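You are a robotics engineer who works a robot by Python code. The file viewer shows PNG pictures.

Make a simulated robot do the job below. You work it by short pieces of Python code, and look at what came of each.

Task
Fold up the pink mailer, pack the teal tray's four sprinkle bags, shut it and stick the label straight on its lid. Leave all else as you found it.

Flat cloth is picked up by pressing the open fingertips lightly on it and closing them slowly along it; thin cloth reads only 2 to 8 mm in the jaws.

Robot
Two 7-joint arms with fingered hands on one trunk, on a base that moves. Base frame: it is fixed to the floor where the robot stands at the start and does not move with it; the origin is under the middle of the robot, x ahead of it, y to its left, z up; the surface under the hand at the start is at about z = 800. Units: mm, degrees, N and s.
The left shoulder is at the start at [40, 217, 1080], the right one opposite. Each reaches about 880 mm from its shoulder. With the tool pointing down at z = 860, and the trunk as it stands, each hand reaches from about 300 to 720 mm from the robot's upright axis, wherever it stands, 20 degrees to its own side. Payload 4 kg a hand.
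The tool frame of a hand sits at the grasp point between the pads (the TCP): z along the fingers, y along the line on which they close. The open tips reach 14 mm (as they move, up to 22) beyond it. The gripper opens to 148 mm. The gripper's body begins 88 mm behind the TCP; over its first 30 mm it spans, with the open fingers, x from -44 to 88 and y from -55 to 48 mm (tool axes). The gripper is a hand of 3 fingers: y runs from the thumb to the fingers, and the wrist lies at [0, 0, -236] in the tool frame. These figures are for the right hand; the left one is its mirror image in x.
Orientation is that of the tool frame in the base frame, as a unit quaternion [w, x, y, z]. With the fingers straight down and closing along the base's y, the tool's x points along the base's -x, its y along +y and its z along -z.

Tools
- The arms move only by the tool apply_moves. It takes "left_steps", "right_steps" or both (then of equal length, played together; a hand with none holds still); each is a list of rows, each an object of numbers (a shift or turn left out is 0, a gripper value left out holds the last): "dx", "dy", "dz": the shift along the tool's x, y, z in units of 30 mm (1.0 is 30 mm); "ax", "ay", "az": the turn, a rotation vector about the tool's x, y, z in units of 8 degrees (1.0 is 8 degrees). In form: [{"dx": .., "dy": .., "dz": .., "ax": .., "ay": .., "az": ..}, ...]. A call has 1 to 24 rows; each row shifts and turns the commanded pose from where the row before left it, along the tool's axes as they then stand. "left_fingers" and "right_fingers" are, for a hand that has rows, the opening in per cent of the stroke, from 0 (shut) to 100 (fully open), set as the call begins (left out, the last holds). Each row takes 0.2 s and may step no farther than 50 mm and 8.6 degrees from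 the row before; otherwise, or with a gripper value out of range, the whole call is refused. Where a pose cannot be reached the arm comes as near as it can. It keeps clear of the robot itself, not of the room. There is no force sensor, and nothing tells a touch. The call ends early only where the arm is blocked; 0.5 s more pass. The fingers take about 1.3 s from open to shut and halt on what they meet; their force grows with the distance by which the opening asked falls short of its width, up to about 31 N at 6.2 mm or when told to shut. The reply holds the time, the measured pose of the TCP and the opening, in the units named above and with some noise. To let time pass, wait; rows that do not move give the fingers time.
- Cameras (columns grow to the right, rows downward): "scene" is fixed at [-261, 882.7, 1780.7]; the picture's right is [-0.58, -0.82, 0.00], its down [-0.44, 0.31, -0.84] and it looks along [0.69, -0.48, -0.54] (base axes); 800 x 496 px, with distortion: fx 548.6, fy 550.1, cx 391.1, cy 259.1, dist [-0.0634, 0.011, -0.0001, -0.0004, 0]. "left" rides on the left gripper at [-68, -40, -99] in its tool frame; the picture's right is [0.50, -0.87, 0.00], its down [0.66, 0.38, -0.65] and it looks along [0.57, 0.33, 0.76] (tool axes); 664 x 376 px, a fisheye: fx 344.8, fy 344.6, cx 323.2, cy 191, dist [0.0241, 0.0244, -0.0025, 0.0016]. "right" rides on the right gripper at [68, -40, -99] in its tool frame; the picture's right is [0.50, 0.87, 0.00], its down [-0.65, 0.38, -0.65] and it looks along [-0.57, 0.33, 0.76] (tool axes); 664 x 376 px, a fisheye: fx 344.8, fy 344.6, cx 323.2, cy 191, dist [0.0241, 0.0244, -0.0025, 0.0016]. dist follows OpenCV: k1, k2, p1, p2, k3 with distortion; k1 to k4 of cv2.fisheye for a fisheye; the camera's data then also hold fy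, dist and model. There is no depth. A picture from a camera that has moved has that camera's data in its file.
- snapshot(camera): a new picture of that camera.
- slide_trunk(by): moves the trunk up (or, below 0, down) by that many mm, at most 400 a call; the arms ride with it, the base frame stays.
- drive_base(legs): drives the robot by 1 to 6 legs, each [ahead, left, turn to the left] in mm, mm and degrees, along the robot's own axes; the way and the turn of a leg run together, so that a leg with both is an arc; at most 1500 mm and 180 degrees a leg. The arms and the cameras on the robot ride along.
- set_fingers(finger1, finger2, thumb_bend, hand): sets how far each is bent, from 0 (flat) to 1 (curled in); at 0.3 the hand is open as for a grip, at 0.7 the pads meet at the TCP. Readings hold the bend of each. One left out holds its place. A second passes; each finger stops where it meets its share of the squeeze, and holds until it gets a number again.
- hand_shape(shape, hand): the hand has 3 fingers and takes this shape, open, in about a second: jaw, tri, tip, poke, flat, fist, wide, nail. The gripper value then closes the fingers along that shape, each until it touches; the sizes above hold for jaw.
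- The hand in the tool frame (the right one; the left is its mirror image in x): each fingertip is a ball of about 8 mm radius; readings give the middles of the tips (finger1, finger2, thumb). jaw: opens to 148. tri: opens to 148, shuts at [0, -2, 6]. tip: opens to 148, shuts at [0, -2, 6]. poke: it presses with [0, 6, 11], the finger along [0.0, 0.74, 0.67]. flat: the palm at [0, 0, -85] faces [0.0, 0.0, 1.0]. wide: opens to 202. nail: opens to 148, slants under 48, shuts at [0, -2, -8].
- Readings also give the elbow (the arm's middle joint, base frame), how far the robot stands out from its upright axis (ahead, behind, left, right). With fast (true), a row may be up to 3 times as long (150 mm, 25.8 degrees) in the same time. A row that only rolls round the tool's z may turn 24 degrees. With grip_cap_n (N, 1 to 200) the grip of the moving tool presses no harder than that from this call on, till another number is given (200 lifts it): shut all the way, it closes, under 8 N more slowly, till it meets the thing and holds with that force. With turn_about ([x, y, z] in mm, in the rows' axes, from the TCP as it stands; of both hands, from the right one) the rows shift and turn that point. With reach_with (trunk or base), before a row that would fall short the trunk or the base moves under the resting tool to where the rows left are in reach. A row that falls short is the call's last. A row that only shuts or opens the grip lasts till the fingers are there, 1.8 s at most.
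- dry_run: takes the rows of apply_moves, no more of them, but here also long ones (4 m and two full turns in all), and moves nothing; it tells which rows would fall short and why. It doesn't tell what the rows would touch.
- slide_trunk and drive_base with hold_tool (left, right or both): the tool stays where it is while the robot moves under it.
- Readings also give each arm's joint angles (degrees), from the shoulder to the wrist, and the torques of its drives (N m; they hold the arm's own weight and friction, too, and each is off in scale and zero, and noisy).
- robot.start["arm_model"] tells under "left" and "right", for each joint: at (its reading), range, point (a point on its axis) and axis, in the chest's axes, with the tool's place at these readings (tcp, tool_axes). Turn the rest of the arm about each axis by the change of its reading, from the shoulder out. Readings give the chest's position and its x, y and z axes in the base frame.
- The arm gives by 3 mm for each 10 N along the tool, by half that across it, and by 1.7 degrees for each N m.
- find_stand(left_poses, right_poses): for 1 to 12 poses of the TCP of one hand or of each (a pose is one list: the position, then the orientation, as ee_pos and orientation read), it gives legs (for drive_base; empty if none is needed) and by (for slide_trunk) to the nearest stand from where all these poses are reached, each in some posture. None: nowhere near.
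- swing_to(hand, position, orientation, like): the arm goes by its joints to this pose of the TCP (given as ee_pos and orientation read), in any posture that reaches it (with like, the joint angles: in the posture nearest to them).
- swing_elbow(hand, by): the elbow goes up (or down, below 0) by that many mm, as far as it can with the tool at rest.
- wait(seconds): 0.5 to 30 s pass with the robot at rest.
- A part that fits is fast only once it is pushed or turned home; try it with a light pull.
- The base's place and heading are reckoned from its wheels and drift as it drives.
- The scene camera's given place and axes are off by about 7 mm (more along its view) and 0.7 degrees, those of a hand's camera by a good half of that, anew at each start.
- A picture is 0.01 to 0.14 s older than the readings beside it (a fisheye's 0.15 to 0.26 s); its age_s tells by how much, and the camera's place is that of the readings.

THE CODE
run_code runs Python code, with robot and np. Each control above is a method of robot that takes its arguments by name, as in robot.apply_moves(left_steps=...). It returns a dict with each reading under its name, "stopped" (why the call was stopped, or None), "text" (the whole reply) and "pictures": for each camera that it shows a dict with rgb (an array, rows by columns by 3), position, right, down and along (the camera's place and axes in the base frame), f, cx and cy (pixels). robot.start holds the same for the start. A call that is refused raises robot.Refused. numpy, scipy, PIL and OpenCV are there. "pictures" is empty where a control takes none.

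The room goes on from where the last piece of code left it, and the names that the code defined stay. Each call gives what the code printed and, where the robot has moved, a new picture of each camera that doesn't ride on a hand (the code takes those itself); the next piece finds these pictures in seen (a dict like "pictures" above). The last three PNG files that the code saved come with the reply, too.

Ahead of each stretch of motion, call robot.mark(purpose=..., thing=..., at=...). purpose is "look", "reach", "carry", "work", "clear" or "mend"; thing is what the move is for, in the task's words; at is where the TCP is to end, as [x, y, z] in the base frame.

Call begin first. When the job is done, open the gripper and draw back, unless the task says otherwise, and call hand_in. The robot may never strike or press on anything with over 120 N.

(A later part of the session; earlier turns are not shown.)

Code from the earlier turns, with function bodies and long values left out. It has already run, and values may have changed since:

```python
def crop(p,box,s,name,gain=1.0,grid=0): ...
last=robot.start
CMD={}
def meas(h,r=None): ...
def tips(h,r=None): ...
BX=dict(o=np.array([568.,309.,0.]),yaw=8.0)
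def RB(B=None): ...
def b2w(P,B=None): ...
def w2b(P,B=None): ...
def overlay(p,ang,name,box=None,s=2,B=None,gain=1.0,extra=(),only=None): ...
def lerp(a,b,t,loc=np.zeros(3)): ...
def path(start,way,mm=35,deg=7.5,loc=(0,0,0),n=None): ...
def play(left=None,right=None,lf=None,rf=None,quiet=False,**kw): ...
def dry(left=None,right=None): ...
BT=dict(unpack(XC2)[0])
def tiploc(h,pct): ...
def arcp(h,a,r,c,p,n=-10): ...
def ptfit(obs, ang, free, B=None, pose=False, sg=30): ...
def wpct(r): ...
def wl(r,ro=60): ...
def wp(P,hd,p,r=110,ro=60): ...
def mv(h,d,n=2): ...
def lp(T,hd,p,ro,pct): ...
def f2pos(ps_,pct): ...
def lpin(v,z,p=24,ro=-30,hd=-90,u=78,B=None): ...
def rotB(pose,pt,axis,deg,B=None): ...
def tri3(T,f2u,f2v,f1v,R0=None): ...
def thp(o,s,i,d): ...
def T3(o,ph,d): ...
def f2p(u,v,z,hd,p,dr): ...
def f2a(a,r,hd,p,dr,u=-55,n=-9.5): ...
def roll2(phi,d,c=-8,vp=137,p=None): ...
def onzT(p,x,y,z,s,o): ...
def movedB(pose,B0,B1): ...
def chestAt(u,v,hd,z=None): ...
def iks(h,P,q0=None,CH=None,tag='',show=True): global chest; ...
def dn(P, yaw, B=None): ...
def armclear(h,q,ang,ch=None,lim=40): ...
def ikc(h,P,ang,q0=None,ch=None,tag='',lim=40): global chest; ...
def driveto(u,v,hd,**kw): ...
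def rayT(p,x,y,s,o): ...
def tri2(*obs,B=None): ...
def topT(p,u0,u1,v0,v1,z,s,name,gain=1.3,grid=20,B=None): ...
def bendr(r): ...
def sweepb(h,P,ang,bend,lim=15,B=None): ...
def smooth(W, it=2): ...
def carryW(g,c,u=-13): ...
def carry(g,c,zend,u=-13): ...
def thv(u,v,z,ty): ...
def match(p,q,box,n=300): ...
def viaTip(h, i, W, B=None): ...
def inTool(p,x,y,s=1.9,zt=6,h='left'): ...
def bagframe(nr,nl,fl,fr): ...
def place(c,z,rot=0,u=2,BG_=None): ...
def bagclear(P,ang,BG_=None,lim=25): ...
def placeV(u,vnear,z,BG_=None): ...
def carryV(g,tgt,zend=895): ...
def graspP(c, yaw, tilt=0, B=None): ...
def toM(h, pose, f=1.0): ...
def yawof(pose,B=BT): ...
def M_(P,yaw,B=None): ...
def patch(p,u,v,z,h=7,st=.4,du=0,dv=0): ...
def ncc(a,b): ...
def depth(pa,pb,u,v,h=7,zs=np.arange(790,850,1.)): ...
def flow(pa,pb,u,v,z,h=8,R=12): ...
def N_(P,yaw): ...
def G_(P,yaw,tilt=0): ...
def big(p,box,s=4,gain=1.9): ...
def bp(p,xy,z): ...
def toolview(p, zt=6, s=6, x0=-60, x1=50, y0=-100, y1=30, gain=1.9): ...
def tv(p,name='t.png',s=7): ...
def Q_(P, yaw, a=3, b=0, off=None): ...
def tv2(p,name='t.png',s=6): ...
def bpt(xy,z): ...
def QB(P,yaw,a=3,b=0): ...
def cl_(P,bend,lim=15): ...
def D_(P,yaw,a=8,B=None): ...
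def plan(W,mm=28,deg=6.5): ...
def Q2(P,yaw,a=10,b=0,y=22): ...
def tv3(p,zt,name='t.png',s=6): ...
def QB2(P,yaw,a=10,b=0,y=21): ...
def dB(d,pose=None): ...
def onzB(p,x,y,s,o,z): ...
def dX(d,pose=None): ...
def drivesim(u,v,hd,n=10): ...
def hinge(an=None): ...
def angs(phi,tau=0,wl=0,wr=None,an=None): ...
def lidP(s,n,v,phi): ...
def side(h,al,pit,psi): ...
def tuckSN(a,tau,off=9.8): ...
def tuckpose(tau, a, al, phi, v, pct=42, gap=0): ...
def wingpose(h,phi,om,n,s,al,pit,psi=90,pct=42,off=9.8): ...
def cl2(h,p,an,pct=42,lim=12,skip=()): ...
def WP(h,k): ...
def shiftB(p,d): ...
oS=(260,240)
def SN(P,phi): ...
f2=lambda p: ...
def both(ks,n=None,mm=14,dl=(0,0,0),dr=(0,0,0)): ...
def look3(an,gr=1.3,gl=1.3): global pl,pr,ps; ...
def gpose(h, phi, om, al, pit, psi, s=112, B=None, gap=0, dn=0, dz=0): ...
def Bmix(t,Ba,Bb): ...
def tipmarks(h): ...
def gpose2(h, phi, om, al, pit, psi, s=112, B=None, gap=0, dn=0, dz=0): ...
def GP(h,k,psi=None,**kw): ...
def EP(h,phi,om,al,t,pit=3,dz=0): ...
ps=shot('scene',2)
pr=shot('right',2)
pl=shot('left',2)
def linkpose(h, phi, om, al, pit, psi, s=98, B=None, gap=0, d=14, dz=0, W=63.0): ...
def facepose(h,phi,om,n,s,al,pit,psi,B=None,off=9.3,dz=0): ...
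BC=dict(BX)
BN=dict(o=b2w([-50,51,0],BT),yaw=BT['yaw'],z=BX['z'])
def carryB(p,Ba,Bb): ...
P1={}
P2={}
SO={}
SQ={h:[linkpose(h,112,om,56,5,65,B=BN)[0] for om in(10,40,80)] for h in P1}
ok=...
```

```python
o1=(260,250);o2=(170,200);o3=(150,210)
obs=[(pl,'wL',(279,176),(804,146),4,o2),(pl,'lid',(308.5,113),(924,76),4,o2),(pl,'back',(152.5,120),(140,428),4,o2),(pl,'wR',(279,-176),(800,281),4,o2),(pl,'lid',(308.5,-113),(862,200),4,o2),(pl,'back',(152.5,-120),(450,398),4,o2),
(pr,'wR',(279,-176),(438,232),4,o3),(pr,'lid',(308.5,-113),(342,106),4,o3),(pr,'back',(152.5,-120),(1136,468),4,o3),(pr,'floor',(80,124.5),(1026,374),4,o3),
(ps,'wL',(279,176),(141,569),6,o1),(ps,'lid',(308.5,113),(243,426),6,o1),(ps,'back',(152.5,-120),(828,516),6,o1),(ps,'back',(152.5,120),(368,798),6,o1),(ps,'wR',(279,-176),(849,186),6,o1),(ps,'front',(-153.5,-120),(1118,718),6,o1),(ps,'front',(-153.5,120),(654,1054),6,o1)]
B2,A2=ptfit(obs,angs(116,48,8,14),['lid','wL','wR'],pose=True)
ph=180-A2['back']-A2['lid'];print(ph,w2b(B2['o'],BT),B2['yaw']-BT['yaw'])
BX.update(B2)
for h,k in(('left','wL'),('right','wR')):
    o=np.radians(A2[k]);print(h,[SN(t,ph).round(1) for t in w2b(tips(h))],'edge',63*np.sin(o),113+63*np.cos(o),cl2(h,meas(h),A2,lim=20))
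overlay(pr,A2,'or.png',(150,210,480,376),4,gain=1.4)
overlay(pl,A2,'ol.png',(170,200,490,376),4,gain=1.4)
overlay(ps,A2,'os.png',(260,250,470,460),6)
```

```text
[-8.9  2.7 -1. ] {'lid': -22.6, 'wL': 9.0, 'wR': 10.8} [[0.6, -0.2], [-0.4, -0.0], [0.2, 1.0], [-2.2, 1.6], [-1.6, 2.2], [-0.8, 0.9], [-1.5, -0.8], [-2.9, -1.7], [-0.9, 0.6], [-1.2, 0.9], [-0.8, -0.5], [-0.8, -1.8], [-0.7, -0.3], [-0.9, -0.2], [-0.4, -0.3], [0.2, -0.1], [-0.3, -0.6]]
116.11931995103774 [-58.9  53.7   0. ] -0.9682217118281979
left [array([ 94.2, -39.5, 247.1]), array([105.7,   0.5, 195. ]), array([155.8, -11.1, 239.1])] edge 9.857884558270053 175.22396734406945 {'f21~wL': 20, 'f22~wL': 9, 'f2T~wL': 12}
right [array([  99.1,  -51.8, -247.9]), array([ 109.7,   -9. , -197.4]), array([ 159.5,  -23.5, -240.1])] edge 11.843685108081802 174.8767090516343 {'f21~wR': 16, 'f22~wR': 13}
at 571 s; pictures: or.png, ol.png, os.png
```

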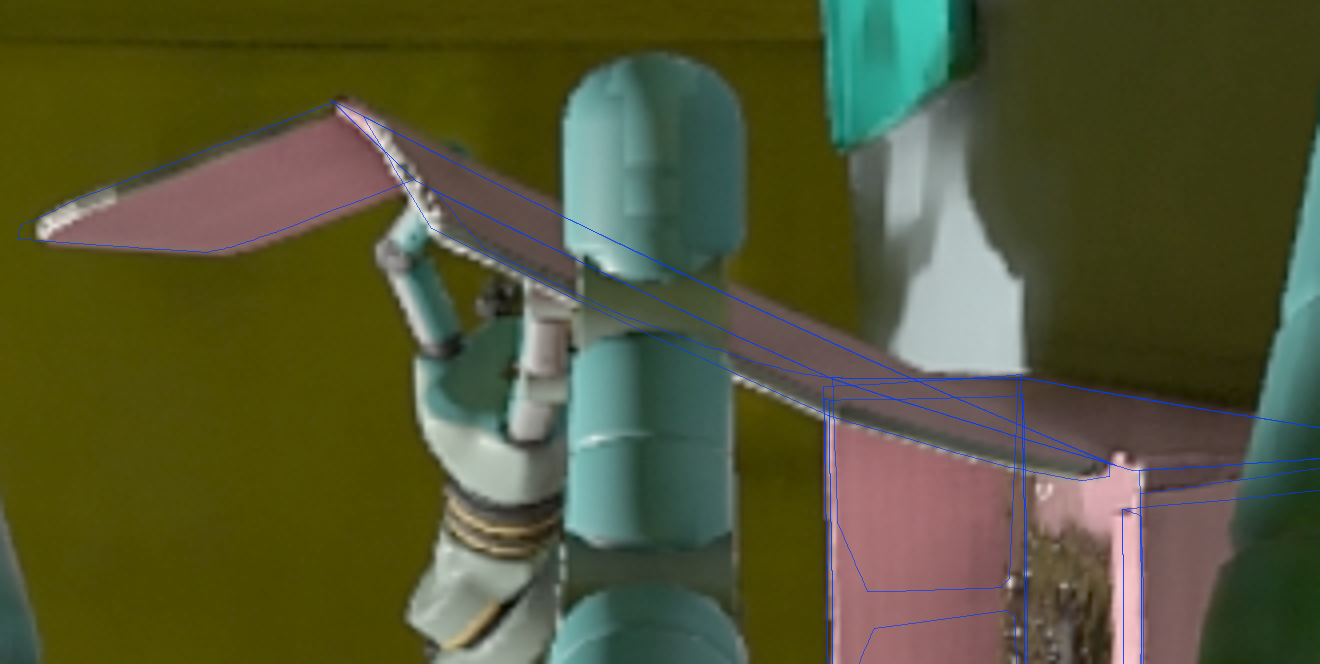

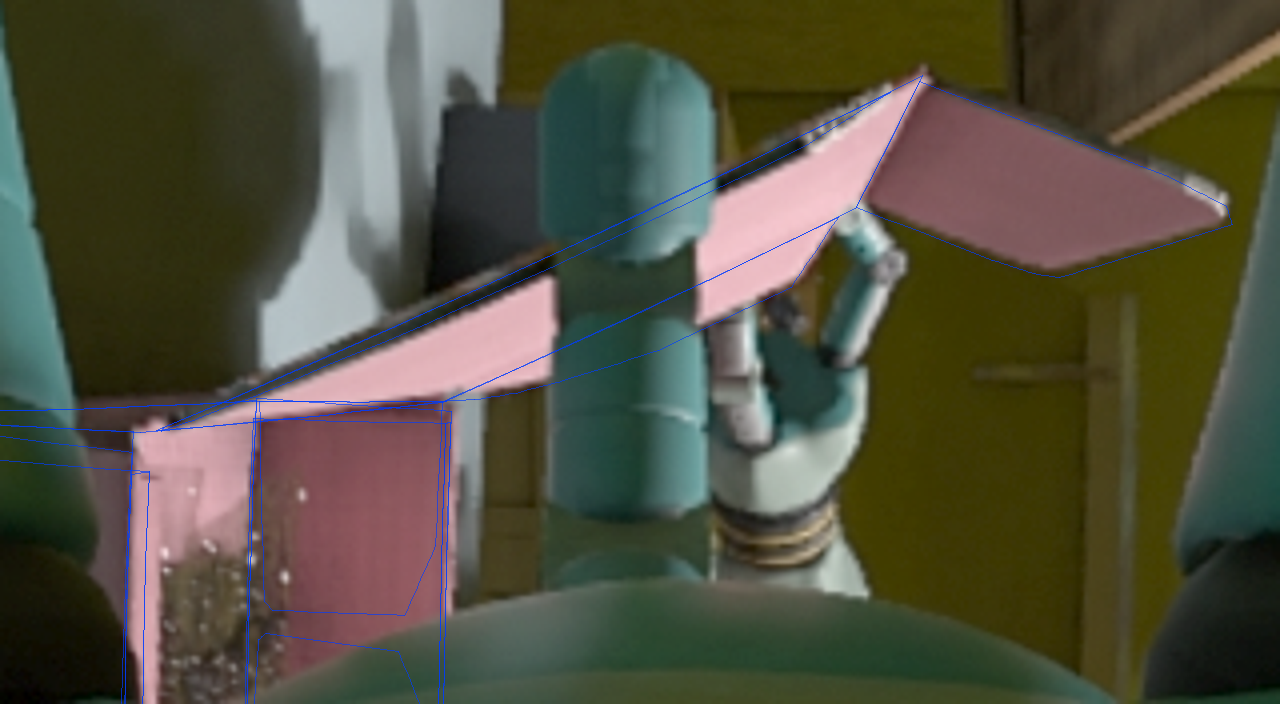

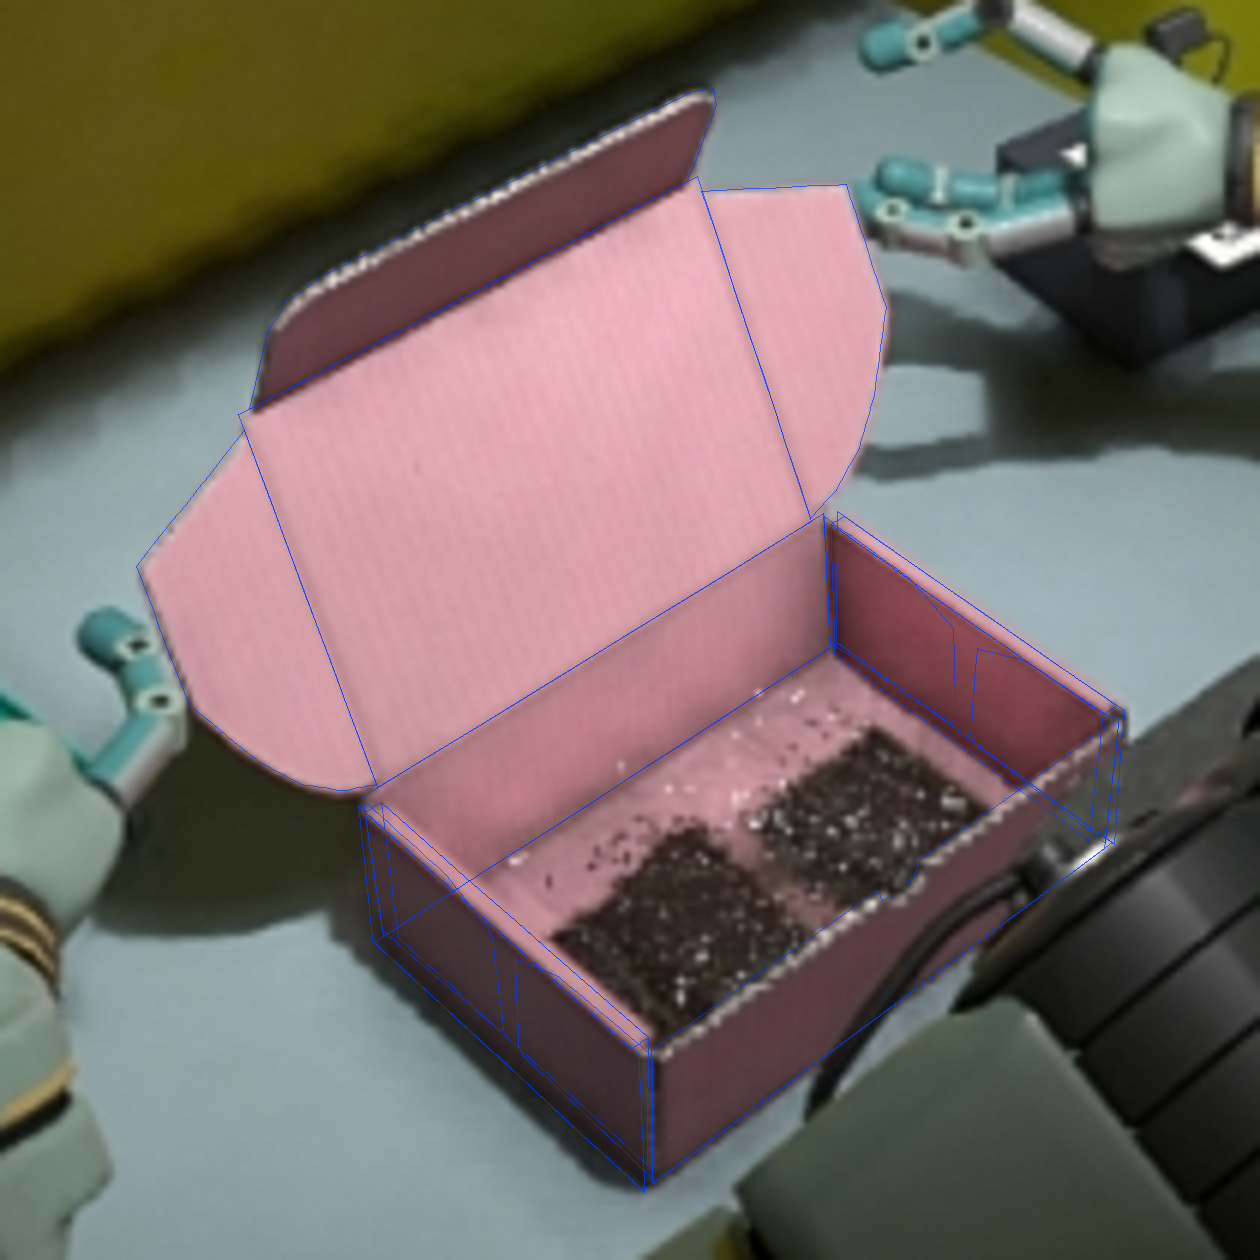

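```python
BC=dict(BX);BN=dict(o=b2w([-46,53,0],BT),yaw=BT['yaw']-.7,z=BX['z'])
OFF={'left':np.array([3.,-1,-2.]),'right':np.array([-1.5,1.8,0])}
def oo(h,p): return (p[0]+RB()@OFF[h],p[1])
LK=[(116,10,0,5),(116,10,0,1),(117,12,0,-2),(119.5,18,.05,-2.5),(121,25,.25,-2.5),(121,32,.5,-2.5),(120,39,.75,-2.5),(118,46,.9,-2.5),(116,53,1,-2.5)]
def LP(h,k,al=56,pit=5,psi=65): return oo(h,linkpose(h,k[0],k[1],al,pit,psi,s=98,B=Bmix(k[2],BC,BN),gap=k[3],d=16,dz=-1)[0])
L_=[LP('left',k) for k in LK];R_=[LP('right',k) for k in LK]
for a,b in zip([CMD['left']]+L_,[CMD['right']]+R_):print(w2b(a[0]).round(1),w2b(b[0]).round(1))
robot.mark(purpose='work',thing='side wings of the mailer lid',at=[float(x) for x in R_[-1][0]])
ok=play(left=L_,right=R_);print(last['left_fingertips'],last['right_fingertips'])
BX.update(BN);look3(angs(116,48,53),1.3,1.3)
```

```text
[149.6 229.6 970.8] [ 157.3 -229.9  970.8]
[154.4 222.6 966. ] [ 149.9 -221.8  968. ]
[154.4 218.6 966. ] [ 149.9 -217.8  968. ]
[154.1 215.2 966.4] [ 149.6 -214.4  968.4]
[153.2 213.  968. ] [ 148.8 -212.2  970. ]
[151.9 210.2 970.8] [ 147.9 -209.3  972.8]
[149.1 206.6 974.3] [ 145.6 -205.6  976.3]
[144.9 202.1 977.8] [ 141.8 -201.1  979.8]
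[138.1 196.9 980.9] [ 135.2 -195.9  982.9]
[131.  191.  983.3] [ 128.3 -190.1  985.3]
left tcp_b [127.8 195.5 988.3] err [-3.3  4.5  5. ] rot 0.3 q [27.0, 61.2, -45.4, 118.3, -5.3, -15.3, -81.0] open 62.7
right tcp_b [ 129.2 -191.8  985.5] err [ 0.9 -1.7  0.2] rot 0.4 q [43.2, 59.1, -66.1, 118.8, -19.3, -24.4, -60.1] open 63.3
[[-33.8, 19.6, 6.1], [35.7, 20.1, 5.6], [0.1, -39.7, 5.9]] [[33.4, 18.9, 6.5], [-35.4, 19.9, 5.8], [0.1, -39.4, 5.8]]
[0.53, 0.52, 0.54] [0.54, 0.52, 0.53]
at 574 s; pictures: scene, os.png, or.png, ol.png
```

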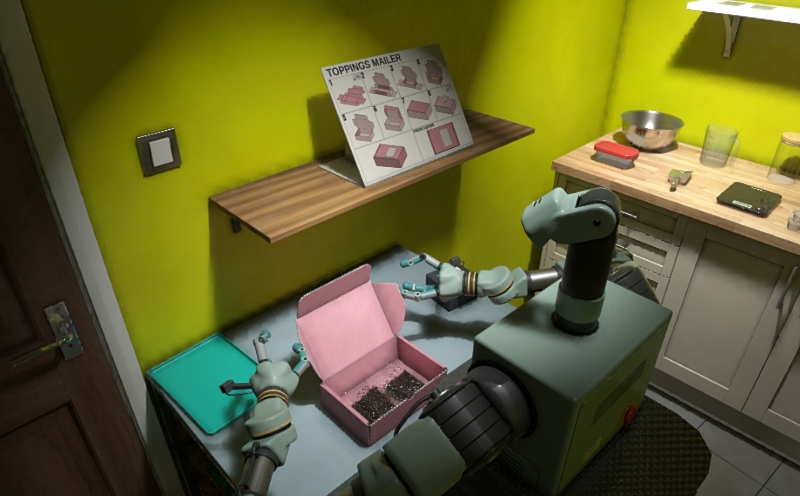

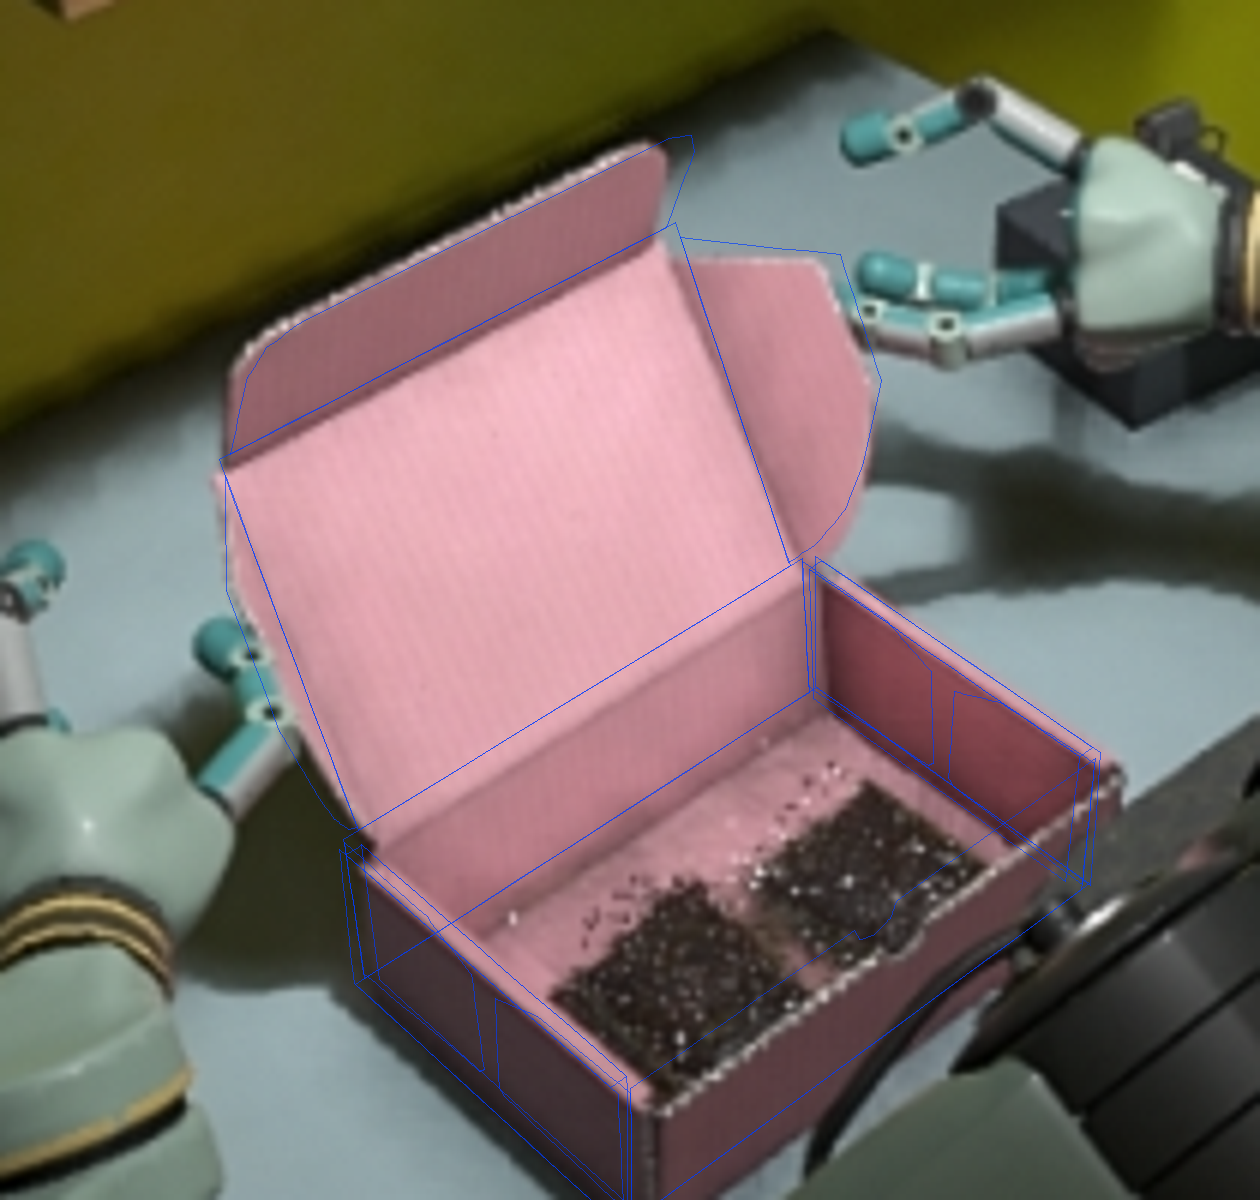

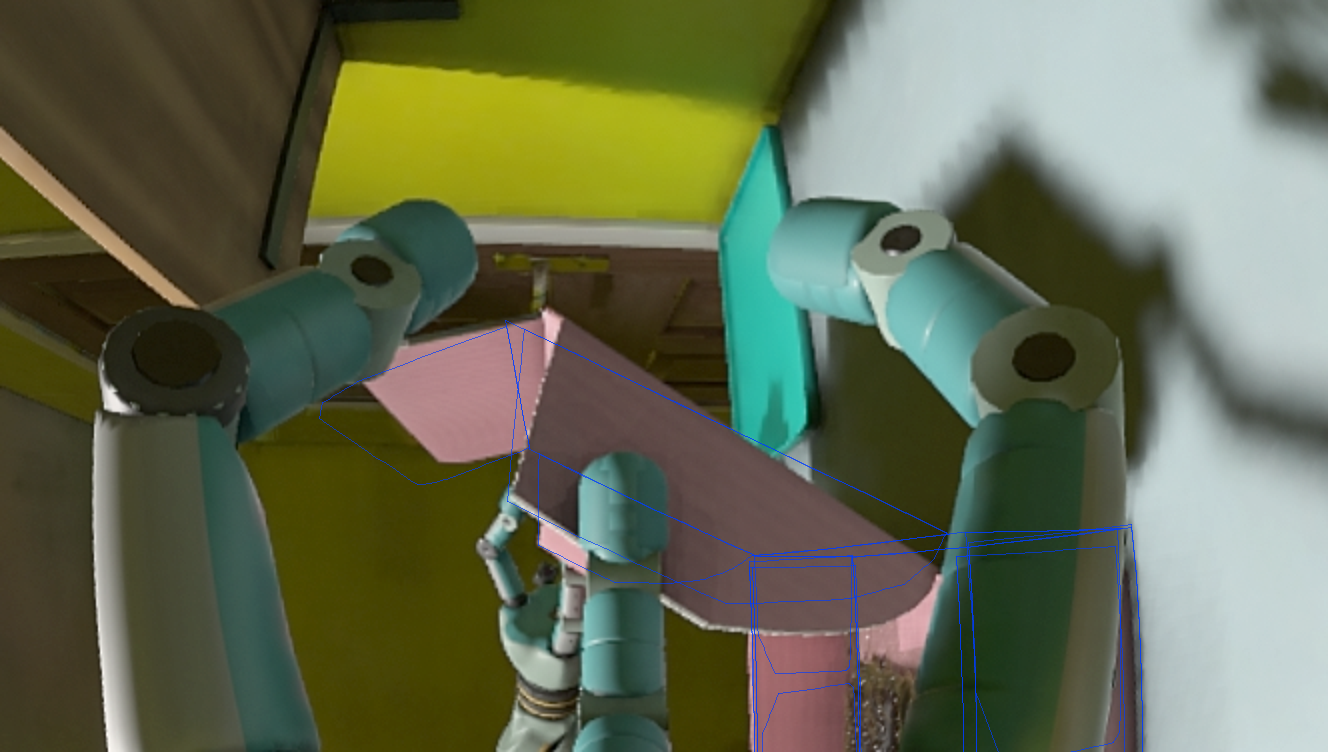

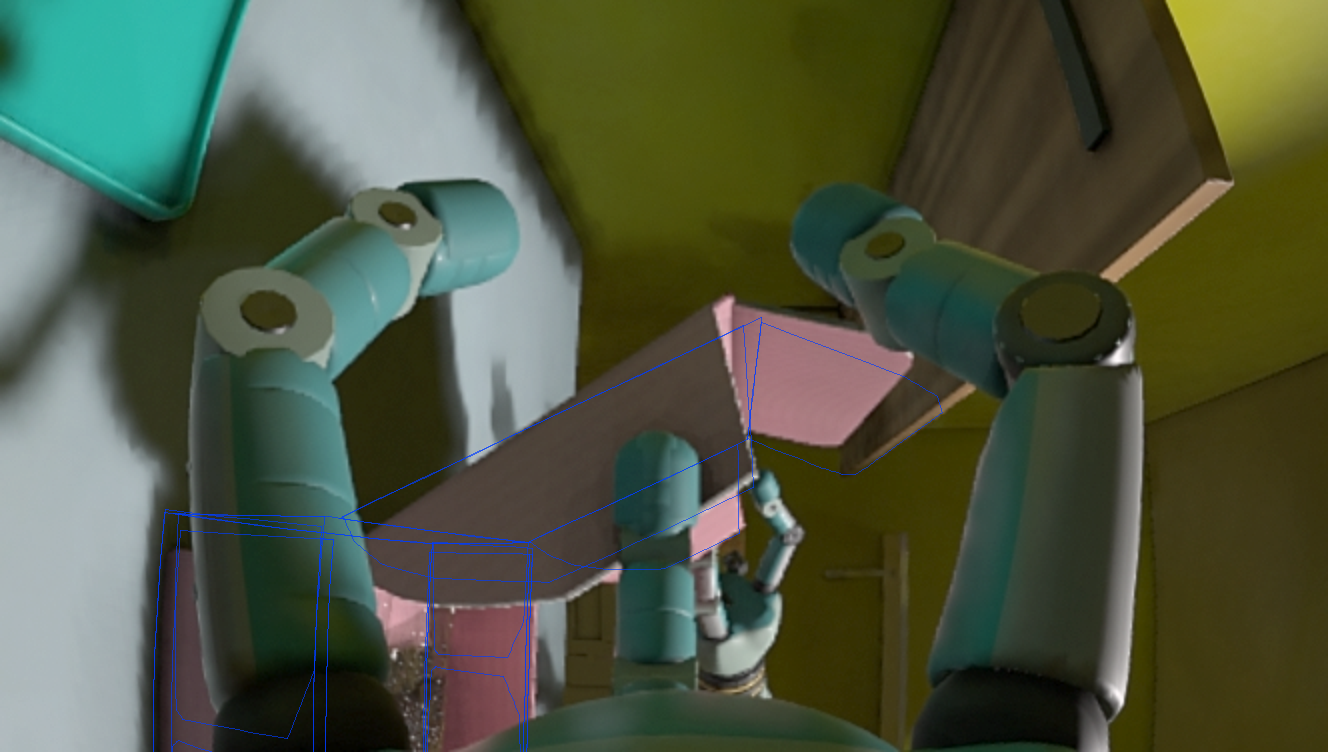

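```python
z0=(0,0)
obs=[(pl,'wL',(279,176),(756,478),2,z0),(pl,'wL',(223,176),(564,599),2,z0),(pl,'lid',(308.5,113),(730,297),2,z0),(pl,'lid',(308.5,-113),(748,432),2,z0),(pl,'wR',(279,-176),(744,526),2,z0),
(pr,'wR',(279,-176),(513,497),2,z0),(pr,'wR',(223,-176),(707,626),2,z0),(pr,'lid',(308.5,-113),(545,309),2,z0),(pr,'wL',(279,176),(539,541),2,z0),
(ps,'lid',(308.5,113),(216,476),6,oS),(ps,'back',(152.5,-120),(822,574),6,oS),(ps,'back',(152.5,120),(366,856),6,oS),(ps,'wR',(279,-176),(820,260),6,oS),(ps,'front',(-153.5,-120),(1114,774),6,oS),(ps,'front',(-153.5,120),(652,1110),6,oS)]
B2,A2=ptfit(obs,angs(124,48,55),['lid','wL','wR'],pose=True,B=BC)
ph=180-A2['back']-A2['lid'];print(ph,w2b(B2['o'],BT),B2['yaw']-BT['yaw'])
BX.update(B2)
for h,k in(('left','wL'),('right','wR')):
    o=np.radians(A2[k]);print(h,[SN(t,ph).round(1) for t in w2b(tips(h))],'edge',63*np.sin(o),113+63*np.cos(o),cl2(h,meas(h),A2,lim=20))
overlay(pr,A2,'or.png',(150,130,600,376),3,gain=1.3)
overlay(pl,A2,'ol.png',(70,130,490,376),3,gain=1.3)
```

```text
[0.6 1.7 0. ] {'lid': -29.9, 'wL': 59.6, 'wR': 59.1} [[-2.0, 0.8], [0.7, -0.9], [0.0, 0.8], [-8.4, -0.0], [-2.7, 2.6], [-0.9, 0.5], [-0.2, -1.6], [-2.8, -0.6], [-0.4, 0.3], [-1.1, -0.1], [-0.3, 0.2], [-1.3, 0.4], [0.8, 0.2], [0.2, 0.8], [-0.8, 0.4]]
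123.46338338636909 [-58.3  55.4   0. ] -0.9556264092106916
left [array([101. ,  -2.7, 210.6]), array([106.3,  41.2, 157. ]), array([158.4,  33.4, 202.5])] edge 54.36197955678557 144.83983634800325 {'f21~wL': 11, 'f22~wL': 4, 'f2T~wL': 10}
right [array([ 100.2,   -5.2, -210. ]), array([ 105. ,   38.2, -156.9]), array([ 156.5,   30.5, -202.3])] edge 54.032599697603466 145.3956504783982 {'f21~wR': 9, 'f22~wR': 3, 'f2T~wR': 11}
at 574 s; pictures: or.png, ol.png
```

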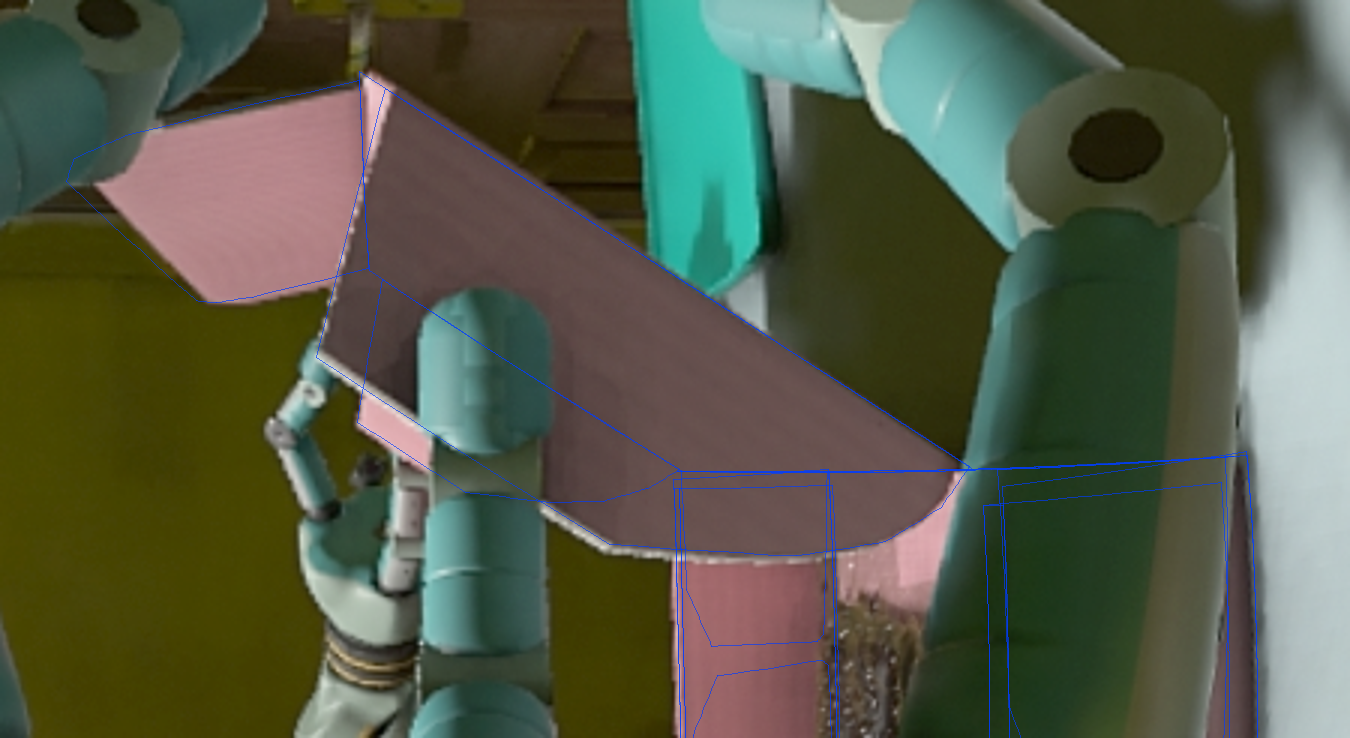

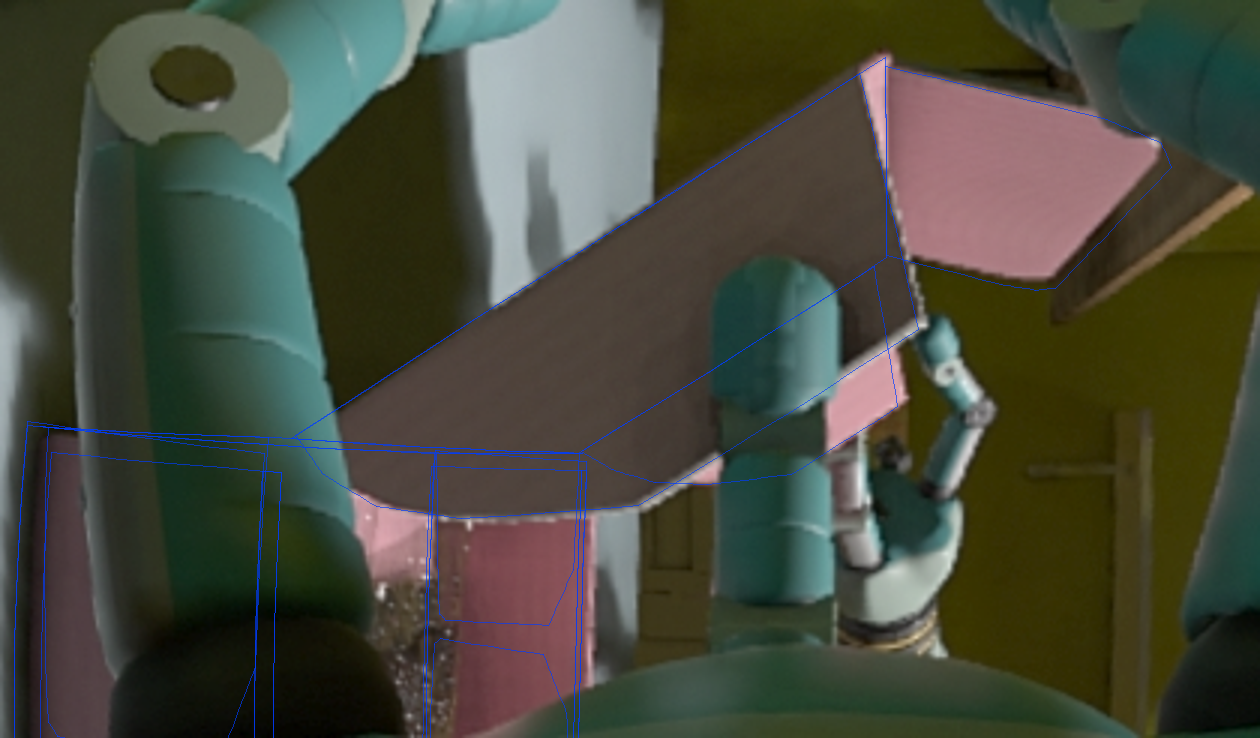

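```python
from scipy.optimize import brentq
BC=dict(BX)
OFF={'left':np.array([3.2,-4,-4.]),'right':np.array([-1.,1.5,0])}
def thumbpsi(phi,om,n,s,al,pit,nt):
    def e(psi):
        p=facepose('right',phi,om,n,s,al,pit,psi);return SN(w2b(p[0]+p[1]@tiploc('right',42)[2]),phi)[1]-nt
    return brentq(e,55,125)
FK=[(105,93,48,105,48,5,66),(97,97,47,105,38,6,68),(88,98,46,105,28,8,70),(78,98,44.5,105,18,12,None),(68,98,43.5,105,10,18,None),(58,98,43,105,7,23,None),(48,97,43,105,6,28,None),(39,96,43,105,6,32,None),(31,95,43,105,6,35,None)]
FK=[k[:6]+((k[6] if k[6] else round(thumbpsi(*k[:6],-13),1)),) for k in FK]
LK2=[(121,68),(117,77),(112,85)]
def WPs(h):
    return [linkpose(h,a,b,56 if b<80 else 54,5,65,s=100,gap=g,d=15)[0] for (a,b),g in zip(LK2,(3.5,3,1.5))]+[facepose(h,*k) for k in FK]
KK=[k[:2] for k in LK2]+[k[:2] for k in FK]
for h in('left','right'):
    P=WPs(h);print([SN(w2b(meas(h)[0]+meas(h)[1]@t),ph).round() for t in tiploc(h,42)])
    for k,p in zip(KK,P):
        if h=='right':print(k,w2b(p[0]).round(),[SN(w2b(p[0]+p[1]@t),k[0]).round() for t in tiploc(h,42)],cl2(h,p,angs(k[0],48,k[1]),lim=5))
    ikc(h,path(CMD[h],P),angs(80,48,96))
print(FK)
```

```text
Traceback (most recent call last):
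  File "code350", line 9, in <module>
    FK=[k[:6]+((k[6] if k[6] else round(thumbpsi(*k[:6],-13),1)),) for k in FK]
                                        ~~~~~~~~^^^^^^^^^^^^
  File "code350", line 7, in thumbpsi
    return brentq(e,55,125)
ValueError: f(a) and f(b) must have different signs
at 574 s; pictures: none, as the robot has not moved
```

```python
for k in FK[2:]:
    print(k[:6],[(psi,SN(w2b((lambda p:p[0]+p[1]@tiploc('right',42)[2])(facepose('right',*k[:6],psi))),k[0]).round().tolist()) for psi in(55,70,85,100,115)])
```

```text
(88, 98, 46, 105, 28, 8) [(55, [131.0, -10.0, -141.0]), (70, [146.0, -3.0, -135.0]), (85, [159.0, 7.0, -127.0]), (100, [167.0, 20.0, -119.0]), (115, [171.0, 35.0, -110.0])]
(78, 98, 44.5, 105, 18, 12) [(55, [120.0, -19.0, -129.0]), (70, [136.0, -14.0, -123.0]), (85, [150.0, -6.0, -117.0]), (100, [160.0, 7.0, -111.0]), (115, [167.0, 22.0, -105.0])]
(68, 98, 43.5, 105, 10, 18) [(55, [107.0, -23.0, -118.0]), (70, [123.0, -21.0, -112.0]), (85, [138.0, -14.0, -106.0]), (100, [151.0, -3.0, -101.0]), (115, [161.0, 12.0, -97.0])]
(58, 98, 43, 105, 7, 23) [(55, [94.0, -23.0, -113.0]), (70, [111.0, -23.0, -106.0]), (85, [126.0, -18.0, -99.0]), (100, [141.0, -9.0, -94.0]), (115, [153.0, 3.0, -91.0])]
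(48, 97, 43, 105, 6, 28) [(55, [82.0, -19.0, -110.0]), (70, [98.0, -22.0, -102.0]), (85, [114.0, -20.0, -95.0]), (100, [129.0, -13.0, -90.0]), (115, [143.0, -3.0, -86.0])]
(39, 96, 43, 105, 6, 32) [(55, [72.0, -15.0, -109.0]), (70, [86.0, -19.0, -100.0]), (85, [102.0, -19.0, -93.0]), (100, [118.0, -15.0, -87.0]), (115, [134.0, -7.0, -83.0])]
(31, 95, 43, 105, 6, 35) [(55, [63.0, -9.0, -109.0]), (70, [77.0, -15.0, -99.0]), (85, [92.0, -17.0, -91.0]), (100, [109.0, -15.0, -85.0]), (115, [125.0, -9.0, -81.0])]
at 574 s; pictures: none, as the robot has not moved
```

```python
FK=[(105,93,48,105,48,5,66),(97,97,47,105,38,6,67),(88,98,46,105,28,8,68),(78,98,44.5,105,18,12,72),(68,98,43.5,105,10,18,82),(58,98,43,105,7,23,90),(48,97,43,105,6,28,95),(39,96,43,105,6,32,98),(31,95,43,105,6,35,100)]
LK2=[(121,68),(117,77),(112,85)]
def WPs(h):
    return [linkpose(h,a,b,56 if b<80 else 54,5,65,s=100,gap=g,d=15)[0] for (a,b),g in zip(LK2,(3.5,3,1.5))]+[facepose(h,*k) for k in FK]
KK=[k[:2] for k in LK2]+[k[:2] for k in FK]
for h in('left','right'):
    P=WPs(h);print([SN(w2b(meas(h)[0]+meas(h)[1]@t),ph).round() for t in tiploc(h,42)])
    for k,p in zip(KK,P):
        if h=='right':print(k,w2b(p[0]).round(),[SN(w2b(p[0]+p[1]@t),k[0]).round() for t in tiploc(h,42)],cl2(h,p,angs(k[0],48,k[1]),lim=5))
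    ikc(h,path(CMD[h],P),angs(80,48,96))
r=dry(left=WPs('left'),right=WPs('right'))
```

```text
[array([101.,  -3., 211.]), array([107.,  40., 158.]), array([158.,  33., 202.])]
 left 13 worst 0.0 marg 21 q4 105..123 [ 65.  61. -85. 112. -74.  43. -79.] elb [-205.  502. 1110.] {}
[array([  99.,   -5., -210.]), array([ 105.,   37., -158.]), array([ 156.,   30., -202.])]
(121, 68) [ 119. -184.  992.] [array([  99.,    2., -201.]), array([ 107.,   44., -148.]), array([ 158.,   35., -192.])] {'f22~wR': 2}
(117, 77) [ 108. -174.  993.] [array([  96.,    5., -191.]), array([ 106.,   47., -138.]), array([ 156.,   34., -182.])] {'f22~wR': 2}
(112, 85) [  98. -162.  992.] [array([  91.,    5., -179.]), array([ 105.,   48., -128.]), array([ 154.,   29., -171.])] {'f22~wR': 0, 'f2T~wR': 1}
(105, 93) [  87. -152.  992.] [array([  89.,    3., -167.]), array([ 105.,   48., -120.]), array([ 153.,   21., -158.])] {'f22~wR': 0, 'f2T~wR': 0}
(97, 97) [  77. -145.  989.] [array([  85.,   -2., -157.]), array([ 105.,   48., -117.]), array([ 151.,    8., -146.])] {'f22~wR': 2, 'f2T~wR': 0}
(88, 98) [  66. -139.  983.] [array([  78.,   -6., -148.]), array([ 105.,   47., -116.]), array([ 145.,   -4., -136.])] {'f22~wR': 3, 'f2T~wR': 0}
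(78, 98) [  53. -132.  976.] [array([  73.,   -9., -140.]), array([ 105.,   45., -116.]), array([ 138.,  -13., -123.])] {'f22~wR': 4, 'f2T~wR': 0}
(68, 98) [  39. -124.  970.] [array([  72.,  -13., -131.]), array([ 105.,   44., -116.]), array([ 136.,  -15., -107.])] {'f22~wR': 5, 'f2T~wR': 0}
(58, 98) [  25. -118.  959.] [array([  69.,  -13., -124.]), array([ 105.,   44., -116.]), array([131., -16., -98.])] {'f2T~wR': 0}
(48, 97) [  14. -115.  944.] [array([  64.,  -10., -121.]), array([ 105.,   44., -117.]), array([124., -16., -91.])] {'f1T~lid': 4, 'f1T~wR': 4, 'f2T~wR': 0}
(39, 96) [   7. -113.  929.] [array([  58.,   -5., -120.]), array([ 105.,   44., -118.]), array([116., -16., -87.])] {'f1T~lid': -1, 'f1T~wR': -1, 'f2T~wR': 0}
(31, 95) [   3. -112.  914.] [array([  53.,    1., -119.]), array([ 105.,   44., -119.]), array([109., -15., -85.])] {'f12~lid': 2, 'f1T~lid': -3, 'f12~wR': 2, 'f1T~wR': -3, 'f22~wR': 5, 'f2T~wR': 0}
 right 13 worst 0.0 marg 20 q4 106..124 [ 67.  55. -87. 113. -80.  41. -70.] elb [-187. -520. 1102.] {}
every row is in reach
left fingertips at the last pose, as now bent (base frame): [[521.0, 485.0, 902.0], [452.0, 476.0, 891.0], [486.0, 446.0, 944.0]]
right fingertips at the last pose, as now bent (base frame): [[558.0, 248.0, 899.0], [490.0, 238.0, 889.0], [515.0, 276.0, 941.0]]
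at 574 s; pictures: scene
```

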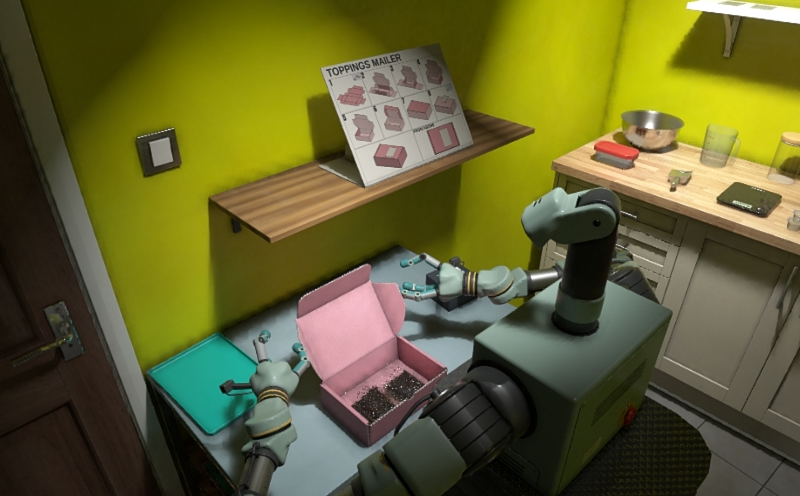

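```python
DZ=[0,-.5,-1.5,-2.5,-2.5,-2]
WL=[shiftB(oo('left',p),[0,0,d]) for p,d in zip(WPs('left')[:6],DZ)];WR=[shiftB(oo('right',p),[0,0,d]) for p,d in zip(WPs('right')[:6],DZ)]
L_=path(CMD['left'],WL,mm=12,deg=5,n=11);R_=path(CMD['right'],WR,mm=12,deg=5,n=11)
robot.mark(purpose='work',thing='lid of the pink mailer with its wings',at=[float(x) for x in R_[-1][0]])
ok=play(left=L_,right=R_);print(last['left_fingertips'],last['right_fingertips'])
look3(angs(88,48,98),1.3,1.3)
for h in('left','right'):print(h,[SN(t,88).round(1) for t in w2b(tips(h))])
```

```text
left tcp_b [ 65.3 138.9 978.7] err [-3.6  4.3  2. ] rot 0.3 q [47.9, 66.2, -70.6, 112.7, -15.2, 17.9, -87.6] open 61.9
right tcp_b [  66.7 -137.4  981.2] err [ 1.9 -0.3  0.5] rot 0.3 q [49.8, 60.6, -71.5, 114.2, -29.8, 11.9, -70.0] open 62.9
[[-33.8, 19.6, 6.1], [35.2, 19.3, 6.3], [0.1, -39.7, 5.9]] [[33.4, 18.9, 6.5], [-34.2, 19.8, 6.2], [0.1, -39.4, 5.8]]
[0.53, 0.53, 0.54] [0.54, 0.53, 0.53]
left [array([ 74.1,  -5.5, 148.7]), array([101.6,  48.3, 115.3]), array([141.2,  -3.9, 135.9])]
right [array([  77.2,   -6.9, -146.7]), array([ 103.4,   46.2, -114.1]), array([ 143.2,   -5.5, -134.8])]
at 576 s; pictures: scene, os.png, or.png, ol.png
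```

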